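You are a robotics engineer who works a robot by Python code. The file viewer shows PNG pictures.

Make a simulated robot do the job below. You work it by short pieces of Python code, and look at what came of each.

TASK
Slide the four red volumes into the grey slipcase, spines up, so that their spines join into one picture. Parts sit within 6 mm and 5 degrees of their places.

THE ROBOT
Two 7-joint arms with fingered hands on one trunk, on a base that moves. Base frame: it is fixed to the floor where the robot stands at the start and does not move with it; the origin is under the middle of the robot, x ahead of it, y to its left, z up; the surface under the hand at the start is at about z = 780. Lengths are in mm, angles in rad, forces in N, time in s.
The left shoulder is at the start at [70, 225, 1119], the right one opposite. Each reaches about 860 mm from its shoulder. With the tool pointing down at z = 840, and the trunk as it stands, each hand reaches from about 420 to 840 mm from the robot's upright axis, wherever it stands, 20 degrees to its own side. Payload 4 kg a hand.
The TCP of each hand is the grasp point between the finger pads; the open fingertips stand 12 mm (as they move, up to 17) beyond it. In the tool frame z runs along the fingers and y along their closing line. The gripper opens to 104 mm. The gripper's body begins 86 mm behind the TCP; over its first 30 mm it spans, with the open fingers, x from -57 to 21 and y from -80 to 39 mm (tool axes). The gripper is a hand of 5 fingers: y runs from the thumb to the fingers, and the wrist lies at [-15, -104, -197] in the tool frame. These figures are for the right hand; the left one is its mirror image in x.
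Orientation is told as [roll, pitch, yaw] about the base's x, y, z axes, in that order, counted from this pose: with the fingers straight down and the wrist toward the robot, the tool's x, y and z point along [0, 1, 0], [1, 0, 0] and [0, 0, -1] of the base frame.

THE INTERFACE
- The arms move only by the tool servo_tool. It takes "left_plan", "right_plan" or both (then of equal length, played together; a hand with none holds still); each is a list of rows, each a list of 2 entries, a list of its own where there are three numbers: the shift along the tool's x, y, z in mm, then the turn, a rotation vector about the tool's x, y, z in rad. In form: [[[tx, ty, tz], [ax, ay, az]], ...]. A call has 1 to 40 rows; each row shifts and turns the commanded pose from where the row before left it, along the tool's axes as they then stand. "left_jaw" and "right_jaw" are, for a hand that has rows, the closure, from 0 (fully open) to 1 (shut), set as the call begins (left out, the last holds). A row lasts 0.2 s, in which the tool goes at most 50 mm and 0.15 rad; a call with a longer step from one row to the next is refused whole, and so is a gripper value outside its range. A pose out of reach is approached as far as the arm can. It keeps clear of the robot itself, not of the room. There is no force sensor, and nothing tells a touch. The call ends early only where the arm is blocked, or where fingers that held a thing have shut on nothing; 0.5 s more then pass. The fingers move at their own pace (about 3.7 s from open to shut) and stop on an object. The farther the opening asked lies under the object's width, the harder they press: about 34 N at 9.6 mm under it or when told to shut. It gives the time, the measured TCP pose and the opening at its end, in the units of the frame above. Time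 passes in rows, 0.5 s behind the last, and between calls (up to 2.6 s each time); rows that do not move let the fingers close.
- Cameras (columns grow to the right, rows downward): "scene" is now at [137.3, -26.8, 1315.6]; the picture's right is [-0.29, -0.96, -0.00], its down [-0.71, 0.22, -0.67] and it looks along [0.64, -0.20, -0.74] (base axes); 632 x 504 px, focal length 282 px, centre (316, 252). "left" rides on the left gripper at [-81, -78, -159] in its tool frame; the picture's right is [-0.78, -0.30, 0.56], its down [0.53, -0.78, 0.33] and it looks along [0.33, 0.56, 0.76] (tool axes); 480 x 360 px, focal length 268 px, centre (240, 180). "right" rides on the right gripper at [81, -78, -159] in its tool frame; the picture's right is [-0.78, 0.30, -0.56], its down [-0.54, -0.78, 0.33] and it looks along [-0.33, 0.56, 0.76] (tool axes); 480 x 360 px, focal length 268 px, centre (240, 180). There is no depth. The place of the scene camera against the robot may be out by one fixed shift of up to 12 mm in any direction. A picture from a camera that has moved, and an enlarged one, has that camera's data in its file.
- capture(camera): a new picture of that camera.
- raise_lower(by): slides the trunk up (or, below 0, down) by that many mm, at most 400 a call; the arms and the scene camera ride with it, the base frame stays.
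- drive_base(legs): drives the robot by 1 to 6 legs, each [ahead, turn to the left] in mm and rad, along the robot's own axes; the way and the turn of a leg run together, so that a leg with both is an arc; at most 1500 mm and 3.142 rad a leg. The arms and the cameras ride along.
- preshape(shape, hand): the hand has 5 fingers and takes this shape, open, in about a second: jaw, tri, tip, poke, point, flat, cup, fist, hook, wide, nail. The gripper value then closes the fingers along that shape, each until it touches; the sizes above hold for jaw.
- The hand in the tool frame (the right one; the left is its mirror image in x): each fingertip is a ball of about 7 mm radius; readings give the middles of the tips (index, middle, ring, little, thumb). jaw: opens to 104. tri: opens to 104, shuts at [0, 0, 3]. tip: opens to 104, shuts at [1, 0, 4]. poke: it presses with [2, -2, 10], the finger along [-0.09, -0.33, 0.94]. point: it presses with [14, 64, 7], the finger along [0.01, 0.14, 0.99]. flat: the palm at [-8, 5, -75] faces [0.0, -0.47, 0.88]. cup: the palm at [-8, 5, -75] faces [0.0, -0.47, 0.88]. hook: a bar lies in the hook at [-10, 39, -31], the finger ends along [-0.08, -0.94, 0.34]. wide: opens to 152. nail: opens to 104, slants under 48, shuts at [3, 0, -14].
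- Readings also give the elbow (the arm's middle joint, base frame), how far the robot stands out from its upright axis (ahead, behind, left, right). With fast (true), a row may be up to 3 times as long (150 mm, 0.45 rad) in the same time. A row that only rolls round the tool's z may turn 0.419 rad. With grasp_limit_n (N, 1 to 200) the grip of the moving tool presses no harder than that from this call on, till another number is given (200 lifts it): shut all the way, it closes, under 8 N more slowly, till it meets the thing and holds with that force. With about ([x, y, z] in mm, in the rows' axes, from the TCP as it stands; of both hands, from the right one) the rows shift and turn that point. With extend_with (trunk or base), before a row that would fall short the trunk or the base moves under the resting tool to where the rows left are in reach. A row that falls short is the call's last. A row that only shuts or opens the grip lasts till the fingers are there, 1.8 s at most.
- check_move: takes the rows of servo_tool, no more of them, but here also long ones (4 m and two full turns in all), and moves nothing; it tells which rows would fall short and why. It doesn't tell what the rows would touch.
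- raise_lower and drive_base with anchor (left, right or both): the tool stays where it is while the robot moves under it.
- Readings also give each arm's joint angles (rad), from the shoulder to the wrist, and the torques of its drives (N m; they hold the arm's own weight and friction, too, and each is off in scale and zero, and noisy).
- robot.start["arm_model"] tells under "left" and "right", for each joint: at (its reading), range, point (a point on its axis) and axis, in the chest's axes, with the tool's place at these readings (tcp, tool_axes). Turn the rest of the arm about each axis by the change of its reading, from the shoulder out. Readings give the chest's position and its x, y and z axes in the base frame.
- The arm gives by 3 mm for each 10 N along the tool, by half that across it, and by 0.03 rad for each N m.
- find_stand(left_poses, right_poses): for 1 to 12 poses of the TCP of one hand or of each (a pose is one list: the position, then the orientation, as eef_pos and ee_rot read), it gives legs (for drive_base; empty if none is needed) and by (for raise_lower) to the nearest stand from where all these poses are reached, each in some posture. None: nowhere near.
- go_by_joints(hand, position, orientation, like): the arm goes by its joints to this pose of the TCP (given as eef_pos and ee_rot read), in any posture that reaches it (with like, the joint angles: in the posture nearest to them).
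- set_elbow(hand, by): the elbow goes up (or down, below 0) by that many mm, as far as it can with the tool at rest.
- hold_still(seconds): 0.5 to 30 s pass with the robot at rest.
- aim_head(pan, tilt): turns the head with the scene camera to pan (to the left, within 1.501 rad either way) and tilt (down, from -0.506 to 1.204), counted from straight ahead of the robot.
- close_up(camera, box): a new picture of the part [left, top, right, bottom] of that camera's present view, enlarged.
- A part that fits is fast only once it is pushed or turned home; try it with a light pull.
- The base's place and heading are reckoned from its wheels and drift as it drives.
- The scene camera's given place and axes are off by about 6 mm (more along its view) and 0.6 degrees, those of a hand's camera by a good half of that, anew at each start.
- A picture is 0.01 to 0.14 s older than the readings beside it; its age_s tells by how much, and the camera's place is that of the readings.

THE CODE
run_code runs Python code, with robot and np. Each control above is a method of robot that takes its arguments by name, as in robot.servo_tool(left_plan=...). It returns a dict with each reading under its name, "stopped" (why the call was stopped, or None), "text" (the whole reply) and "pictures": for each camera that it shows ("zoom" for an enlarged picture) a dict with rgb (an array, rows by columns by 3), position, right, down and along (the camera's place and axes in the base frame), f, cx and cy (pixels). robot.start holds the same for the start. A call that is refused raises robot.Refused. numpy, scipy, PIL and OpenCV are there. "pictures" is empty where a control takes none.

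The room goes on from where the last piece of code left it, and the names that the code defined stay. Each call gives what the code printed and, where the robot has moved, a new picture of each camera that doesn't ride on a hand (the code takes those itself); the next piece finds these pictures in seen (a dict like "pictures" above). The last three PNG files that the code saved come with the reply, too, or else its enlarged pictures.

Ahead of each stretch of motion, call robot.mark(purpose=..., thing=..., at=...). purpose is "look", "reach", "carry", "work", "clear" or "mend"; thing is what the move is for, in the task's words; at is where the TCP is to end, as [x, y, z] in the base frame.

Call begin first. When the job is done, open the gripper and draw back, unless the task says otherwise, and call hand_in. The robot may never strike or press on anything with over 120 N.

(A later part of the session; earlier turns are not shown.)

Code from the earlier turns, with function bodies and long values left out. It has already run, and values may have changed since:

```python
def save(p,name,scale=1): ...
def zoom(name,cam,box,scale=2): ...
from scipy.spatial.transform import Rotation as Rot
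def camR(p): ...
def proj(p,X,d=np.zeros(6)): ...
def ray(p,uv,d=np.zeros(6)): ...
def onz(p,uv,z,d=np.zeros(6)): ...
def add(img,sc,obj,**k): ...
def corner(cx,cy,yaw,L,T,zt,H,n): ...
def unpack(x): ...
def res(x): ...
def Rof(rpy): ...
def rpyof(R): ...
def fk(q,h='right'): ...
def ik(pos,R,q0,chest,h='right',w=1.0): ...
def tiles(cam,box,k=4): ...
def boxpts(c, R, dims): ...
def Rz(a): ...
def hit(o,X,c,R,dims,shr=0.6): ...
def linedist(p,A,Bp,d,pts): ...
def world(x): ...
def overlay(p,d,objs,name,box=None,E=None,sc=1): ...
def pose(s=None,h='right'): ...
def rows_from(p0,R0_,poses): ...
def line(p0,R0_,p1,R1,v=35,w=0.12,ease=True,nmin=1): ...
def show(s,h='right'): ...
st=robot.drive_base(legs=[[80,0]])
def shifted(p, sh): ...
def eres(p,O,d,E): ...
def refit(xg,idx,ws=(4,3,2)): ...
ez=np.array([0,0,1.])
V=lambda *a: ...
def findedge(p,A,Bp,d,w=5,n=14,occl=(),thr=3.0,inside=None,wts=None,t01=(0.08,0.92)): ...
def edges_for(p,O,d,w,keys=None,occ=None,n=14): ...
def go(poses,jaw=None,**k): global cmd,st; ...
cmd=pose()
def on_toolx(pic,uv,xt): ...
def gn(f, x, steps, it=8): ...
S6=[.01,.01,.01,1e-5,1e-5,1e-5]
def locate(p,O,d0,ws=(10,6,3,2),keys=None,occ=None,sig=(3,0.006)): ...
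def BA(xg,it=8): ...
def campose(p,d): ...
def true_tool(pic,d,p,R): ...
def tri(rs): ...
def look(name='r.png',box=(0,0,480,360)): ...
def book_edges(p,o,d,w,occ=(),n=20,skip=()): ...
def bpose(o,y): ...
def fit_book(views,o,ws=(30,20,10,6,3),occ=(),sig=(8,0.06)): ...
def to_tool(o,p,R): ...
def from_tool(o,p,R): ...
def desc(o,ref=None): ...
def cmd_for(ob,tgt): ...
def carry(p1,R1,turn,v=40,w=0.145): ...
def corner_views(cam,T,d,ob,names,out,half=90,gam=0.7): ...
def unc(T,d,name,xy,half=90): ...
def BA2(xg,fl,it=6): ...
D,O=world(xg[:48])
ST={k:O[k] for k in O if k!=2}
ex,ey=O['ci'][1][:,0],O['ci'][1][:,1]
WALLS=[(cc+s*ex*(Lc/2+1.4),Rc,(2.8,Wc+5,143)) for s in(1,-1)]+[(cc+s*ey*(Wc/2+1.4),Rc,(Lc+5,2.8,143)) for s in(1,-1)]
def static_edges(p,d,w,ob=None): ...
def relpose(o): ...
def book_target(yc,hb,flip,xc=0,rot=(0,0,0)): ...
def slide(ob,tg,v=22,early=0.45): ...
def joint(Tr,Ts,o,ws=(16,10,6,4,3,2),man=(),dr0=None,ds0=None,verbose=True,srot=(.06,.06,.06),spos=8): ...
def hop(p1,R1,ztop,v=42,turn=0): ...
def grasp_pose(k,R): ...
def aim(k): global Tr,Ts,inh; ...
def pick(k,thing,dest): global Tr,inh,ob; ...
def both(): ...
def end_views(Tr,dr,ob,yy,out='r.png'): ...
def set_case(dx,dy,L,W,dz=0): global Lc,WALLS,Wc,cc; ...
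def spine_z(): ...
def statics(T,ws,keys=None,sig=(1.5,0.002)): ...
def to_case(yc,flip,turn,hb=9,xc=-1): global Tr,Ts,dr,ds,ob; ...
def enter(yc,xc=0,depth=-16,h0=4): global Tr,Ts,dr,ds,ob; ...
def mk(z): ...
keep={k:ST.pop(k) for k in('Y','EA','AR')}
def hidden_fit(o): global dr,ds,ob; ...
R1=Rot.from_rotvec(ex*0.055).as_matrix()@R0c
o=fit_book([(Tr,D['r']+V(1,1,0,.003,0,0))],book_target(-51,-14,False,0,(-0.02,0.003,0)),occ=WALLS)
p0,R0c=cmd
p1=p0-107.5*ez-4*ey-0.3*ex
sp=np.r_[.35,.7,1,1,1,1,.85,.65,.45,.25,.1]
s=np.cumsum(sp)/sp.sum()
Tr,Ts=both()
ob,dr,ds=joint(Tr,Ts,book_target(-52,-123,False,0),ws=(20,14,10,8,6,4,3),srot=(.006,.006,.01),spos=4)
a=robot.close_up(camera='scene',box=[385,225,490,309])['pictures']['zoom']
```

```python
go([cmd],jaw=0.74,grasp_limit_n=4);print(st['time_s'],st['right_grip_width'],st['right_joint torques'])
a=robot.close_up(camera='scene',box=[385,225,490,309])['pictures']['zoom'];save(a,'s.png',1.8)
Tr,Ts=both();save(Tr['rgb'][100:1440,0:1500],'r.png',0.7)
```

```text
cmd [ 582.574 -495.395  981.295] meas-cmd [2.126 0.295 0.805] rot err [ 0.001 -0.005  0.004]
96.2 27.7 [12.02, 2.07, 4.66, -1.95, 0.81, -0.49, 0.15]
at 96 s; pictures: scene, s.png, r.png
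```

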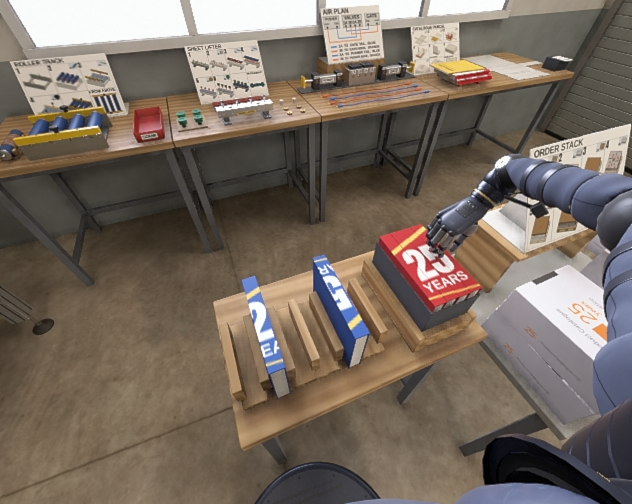

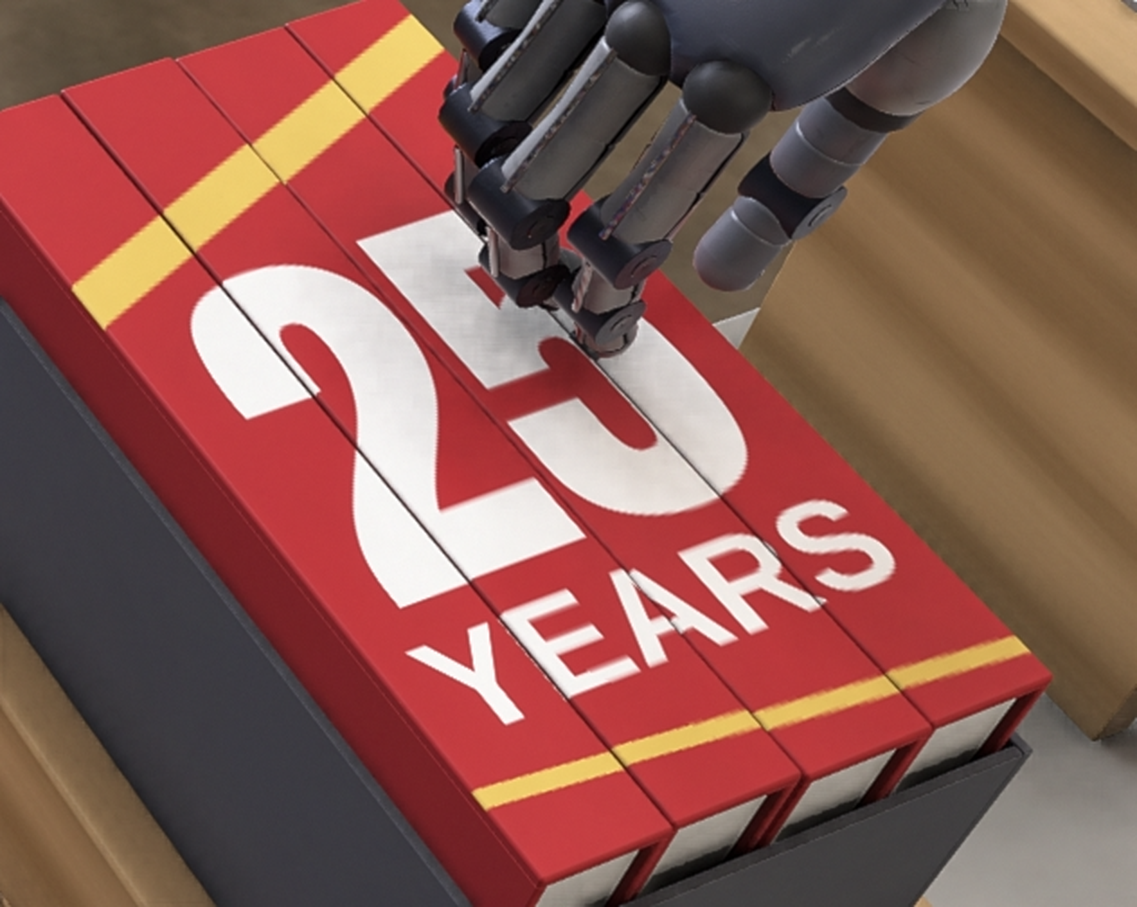

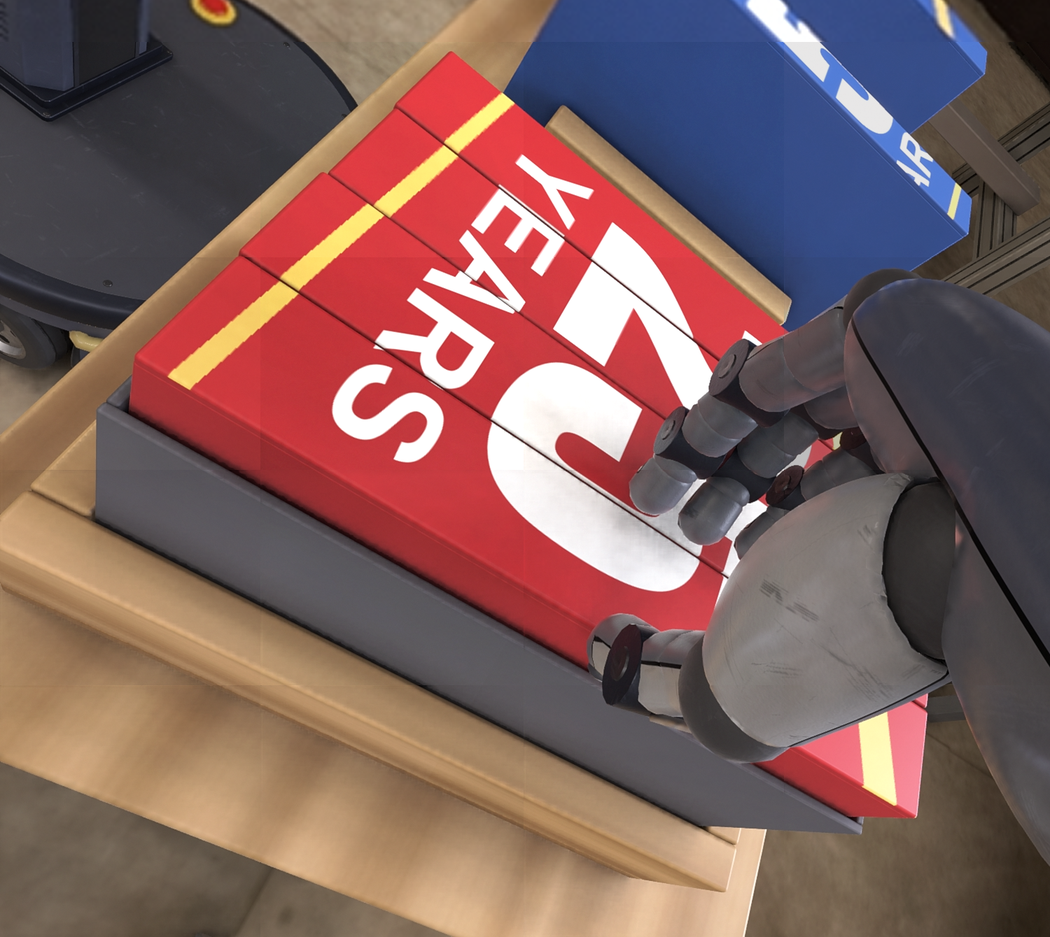

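```python
p0,R0c=cmd
p1=V(535,-515,1130)
robot.mark(purpose='clear',thing='the four red volumes in the slipcase',at=[535,-515,1130])
ps=[(p0+6*ez,R0c),(p0+18*ez,R0c)]+line(p0+18*ez,R0c,p1,R0c,v=20)
go(ps,jaw=0.0,grasp_limit_n=200);show(st)
Tr,Ts=tiles('right',[0,0,400,360]),tiles('scene',[200,170,520,420])
ST.update(keep);ST['EA']=(ST['EA'][0]+1.5*ey,)+ST['EA'][1:];ST['AR']=(ST['AR'][0]+2*ey,)+ST['AR'][1:];ST['S']=book_target(-52,-144.1,False,0)
ds=statics(Ts,(8,6,4,3));dr=statics(Tr,(20,14,10,6,4))
Es=static_edges(Ts,ds,3);Er=static_edges(Tr,dr,5)
for k in ('Y','EA','AR','S',1,4):
    o=ST[k]
    def f(y):
        OO={k:bpose(o,y)}
        return np.concatenate([eres(T,OO,d,[e for e in E if e[0]==k]) for T,d,E in((Ts,ds,Es),(Tr,dr,Er)) if any(e[0]==k for e in E)]),y/np.r_[3,3,3,.01,.02,.02]
    y,cv,r=gn(f,np.zeros(6),np.array(S6));print(k,end='');desc(bpose(o,y),None if isinstance(k,str) else o)
a=robot.close_up(camera='scene',box=[200,200,500,440])['pictures']['zoom'];save(a,'s.png',2)
save(Tr,'r.png',0.6)
```

```text
cmd [ 535. -515. 1130.] meas-cmd [1.  1.3 1.2] rot err [ 0.001 -0.005  0.004]
stopped None t 99.2
  right_eef_pos [536.0, -513.7, 1131.2]
  right_ee_rot [-0.005, -0.028, 1.678]
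  right_grip_width 95.4
  right_fingertips [[6.0, 58.9, 2.8], [-11.1, 59.5, 5.0], [-27.0, 60.2, -0.5], [-43.0, 57.1, -17.8], [0.1, -58.2, 1.5]]
  right_joint angles [1.801, 1.272, -1.876, 1.07, 2.314, -1.731, -1.854]
  right_joint torques [9.34, -4.05, 6.49, -1.29, 1.01, -0.22, 0.12]
  right_elbow [262.5, -535.2, 1335.6]
  chest position [80.5, -0.5, 1315.8]
  robot x, y, heading [81.8, -0.9, 0.001]
s [-0.011 -0.867 -0.359 -0.001  0.    -0.001] [('ci', 'NRNL', 14, 0.4), ('ci', 'NLFL', 14, 0.6), ('Y', 'FLFR', 13, -0.0), ('Y', 'FRNR', 14, 0.2), ('Y', 'NRNL', 14, -0.2), ('Y', 'NLFL', 14, 0.0), ('EA', 'FLFR', 14, 0.0), ('EA', 'FRNR', 13, -1.5), ('EA', 'NRNL', 14, -0.2), ('EA', 'NLFL', 11, -1.2), ('AR', 'FLFR', 14, -0.1), ('AR', 'FRNR', 14, 0.5), ('AR', 'NRNL', 14, -0.2), ('AR', 'NLFL', 11, 0.5), ('S', 'FLFR', 14, 0.1), ('S', 'FRNR', 14, 0.1), ('S', 'NRNL', 13, -1.3), ('S', 'NLFL', 14, -1.5)]
r [ 0.447  0.57  -0.012  0.002  0.002 -0.002] [('ci', 'FRNR', 9, -0.9), ('ci', 'NRNL', 14, 0.4), ('Y', 'FLFR', 13, 0.3), ('Y', 'FRNR', 6, 0.3), ('Y', 'NLFL', 11, -2.2), ('EA', 'FLFR', 14, 0.1), ('EA', 'FRNR', 11, -1.0), ('EA', 'NLFL', 9, -0.5), ('AR', 'FRNR', 8, -0.7), ('AR', 'NRNL', 14, 0.1), ('AR', 'NLFL', 9, -0.3), ('S', 'FLFR', 3, -0.4), ('S', 'FRNR', 10, 2.8), ('S', 'NRNL', 13, -2.0), ('S', 'NLFL', 6, -1.5)]
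Y top [-0.195 51.652 24.81 ] bottom [  -0.018   53.288 -144.382] rot [ 0.01  -0.001 -0.   ]
EA top [ 0.377 16.91  25.168] bottom [   0.405   17.889 -144.03 ] rot [ 0.006 -0.    -0.002]
AR top [ -0.859 -17.388  24.959] bottom [  -0.572  -16.162 -144.236] rot [ 0.007 -0.002 -0.003]
S top [ -0.493 -51.511  25.408] bottom [  -0.023  -53.281 -143.883] rot [-0.01  -0.003 -0.005]
1 top [-0.105  0.074 -0.023] bottom [  -0.335    1.076 -168.644] rot [0.006 0.001 0.   ]
4 top [ 0.177 -0.017 -0.02 ] bottom [   0.063    0.292 -168.643] rot [0.002 0.001 0.001]
at 102 s; pictures: scene, s.png, r.png
```

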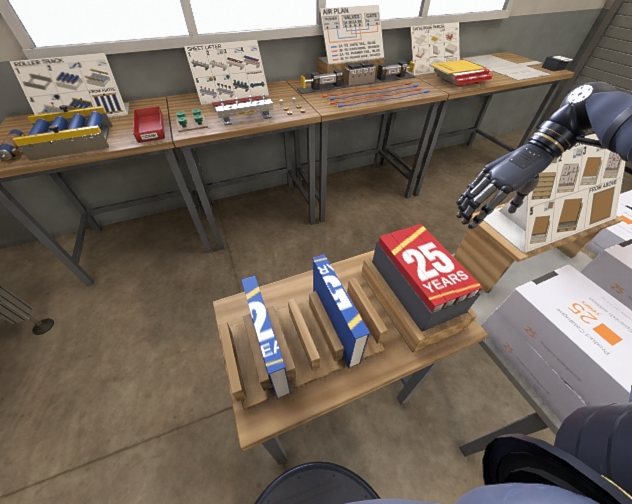

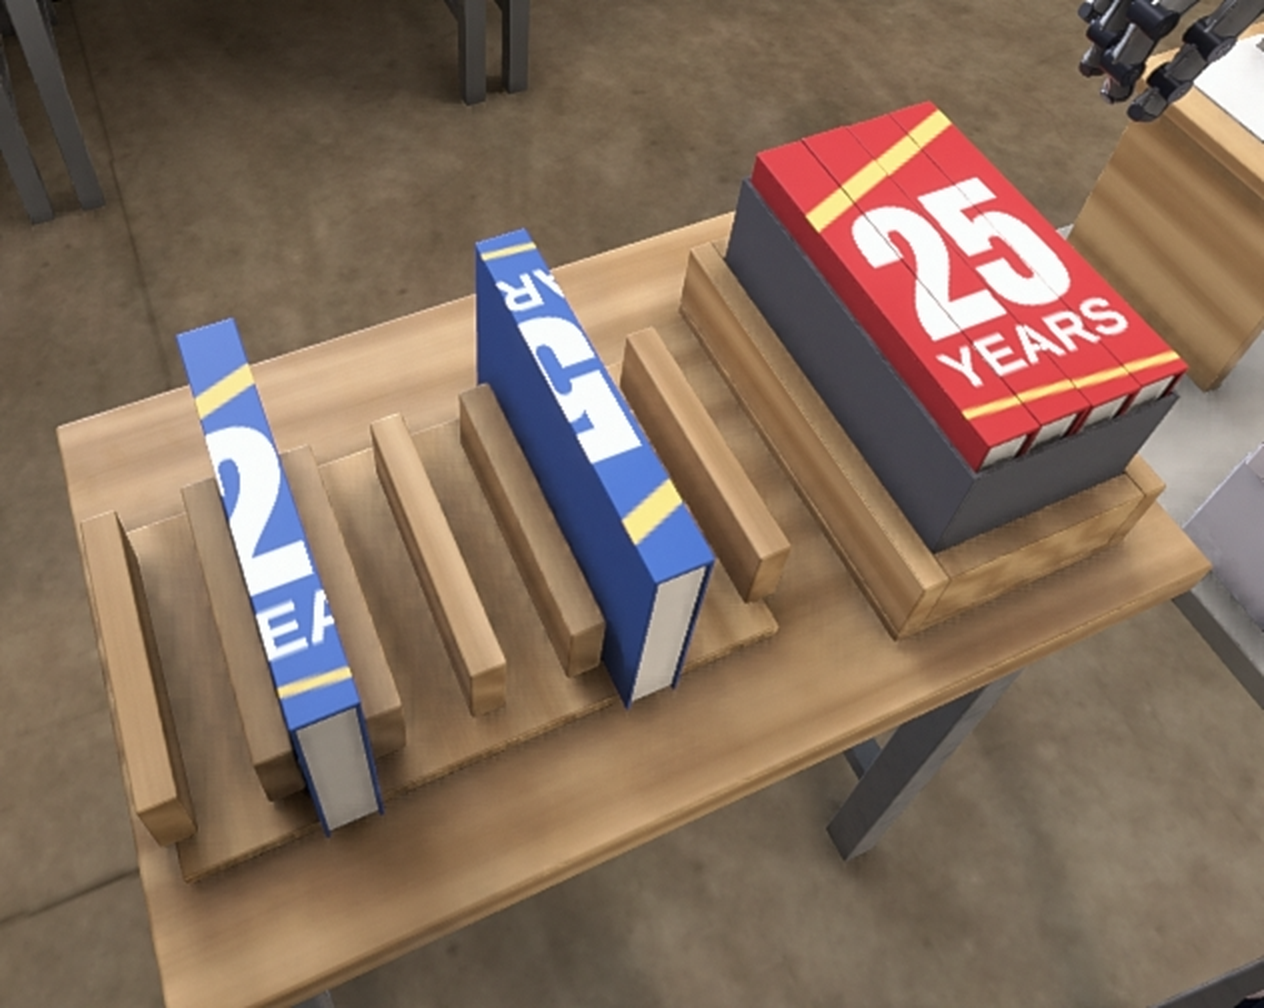

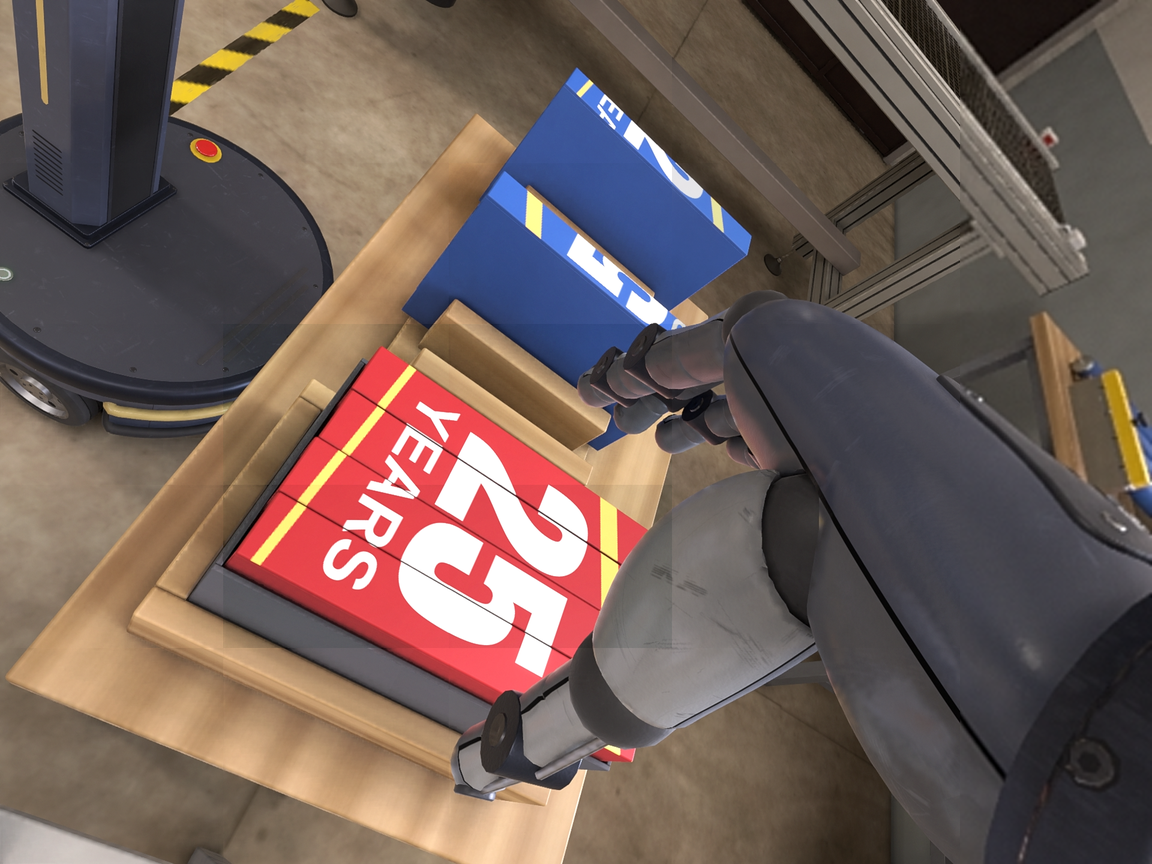

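Request:
hand_in()

```text
Handed in.
```

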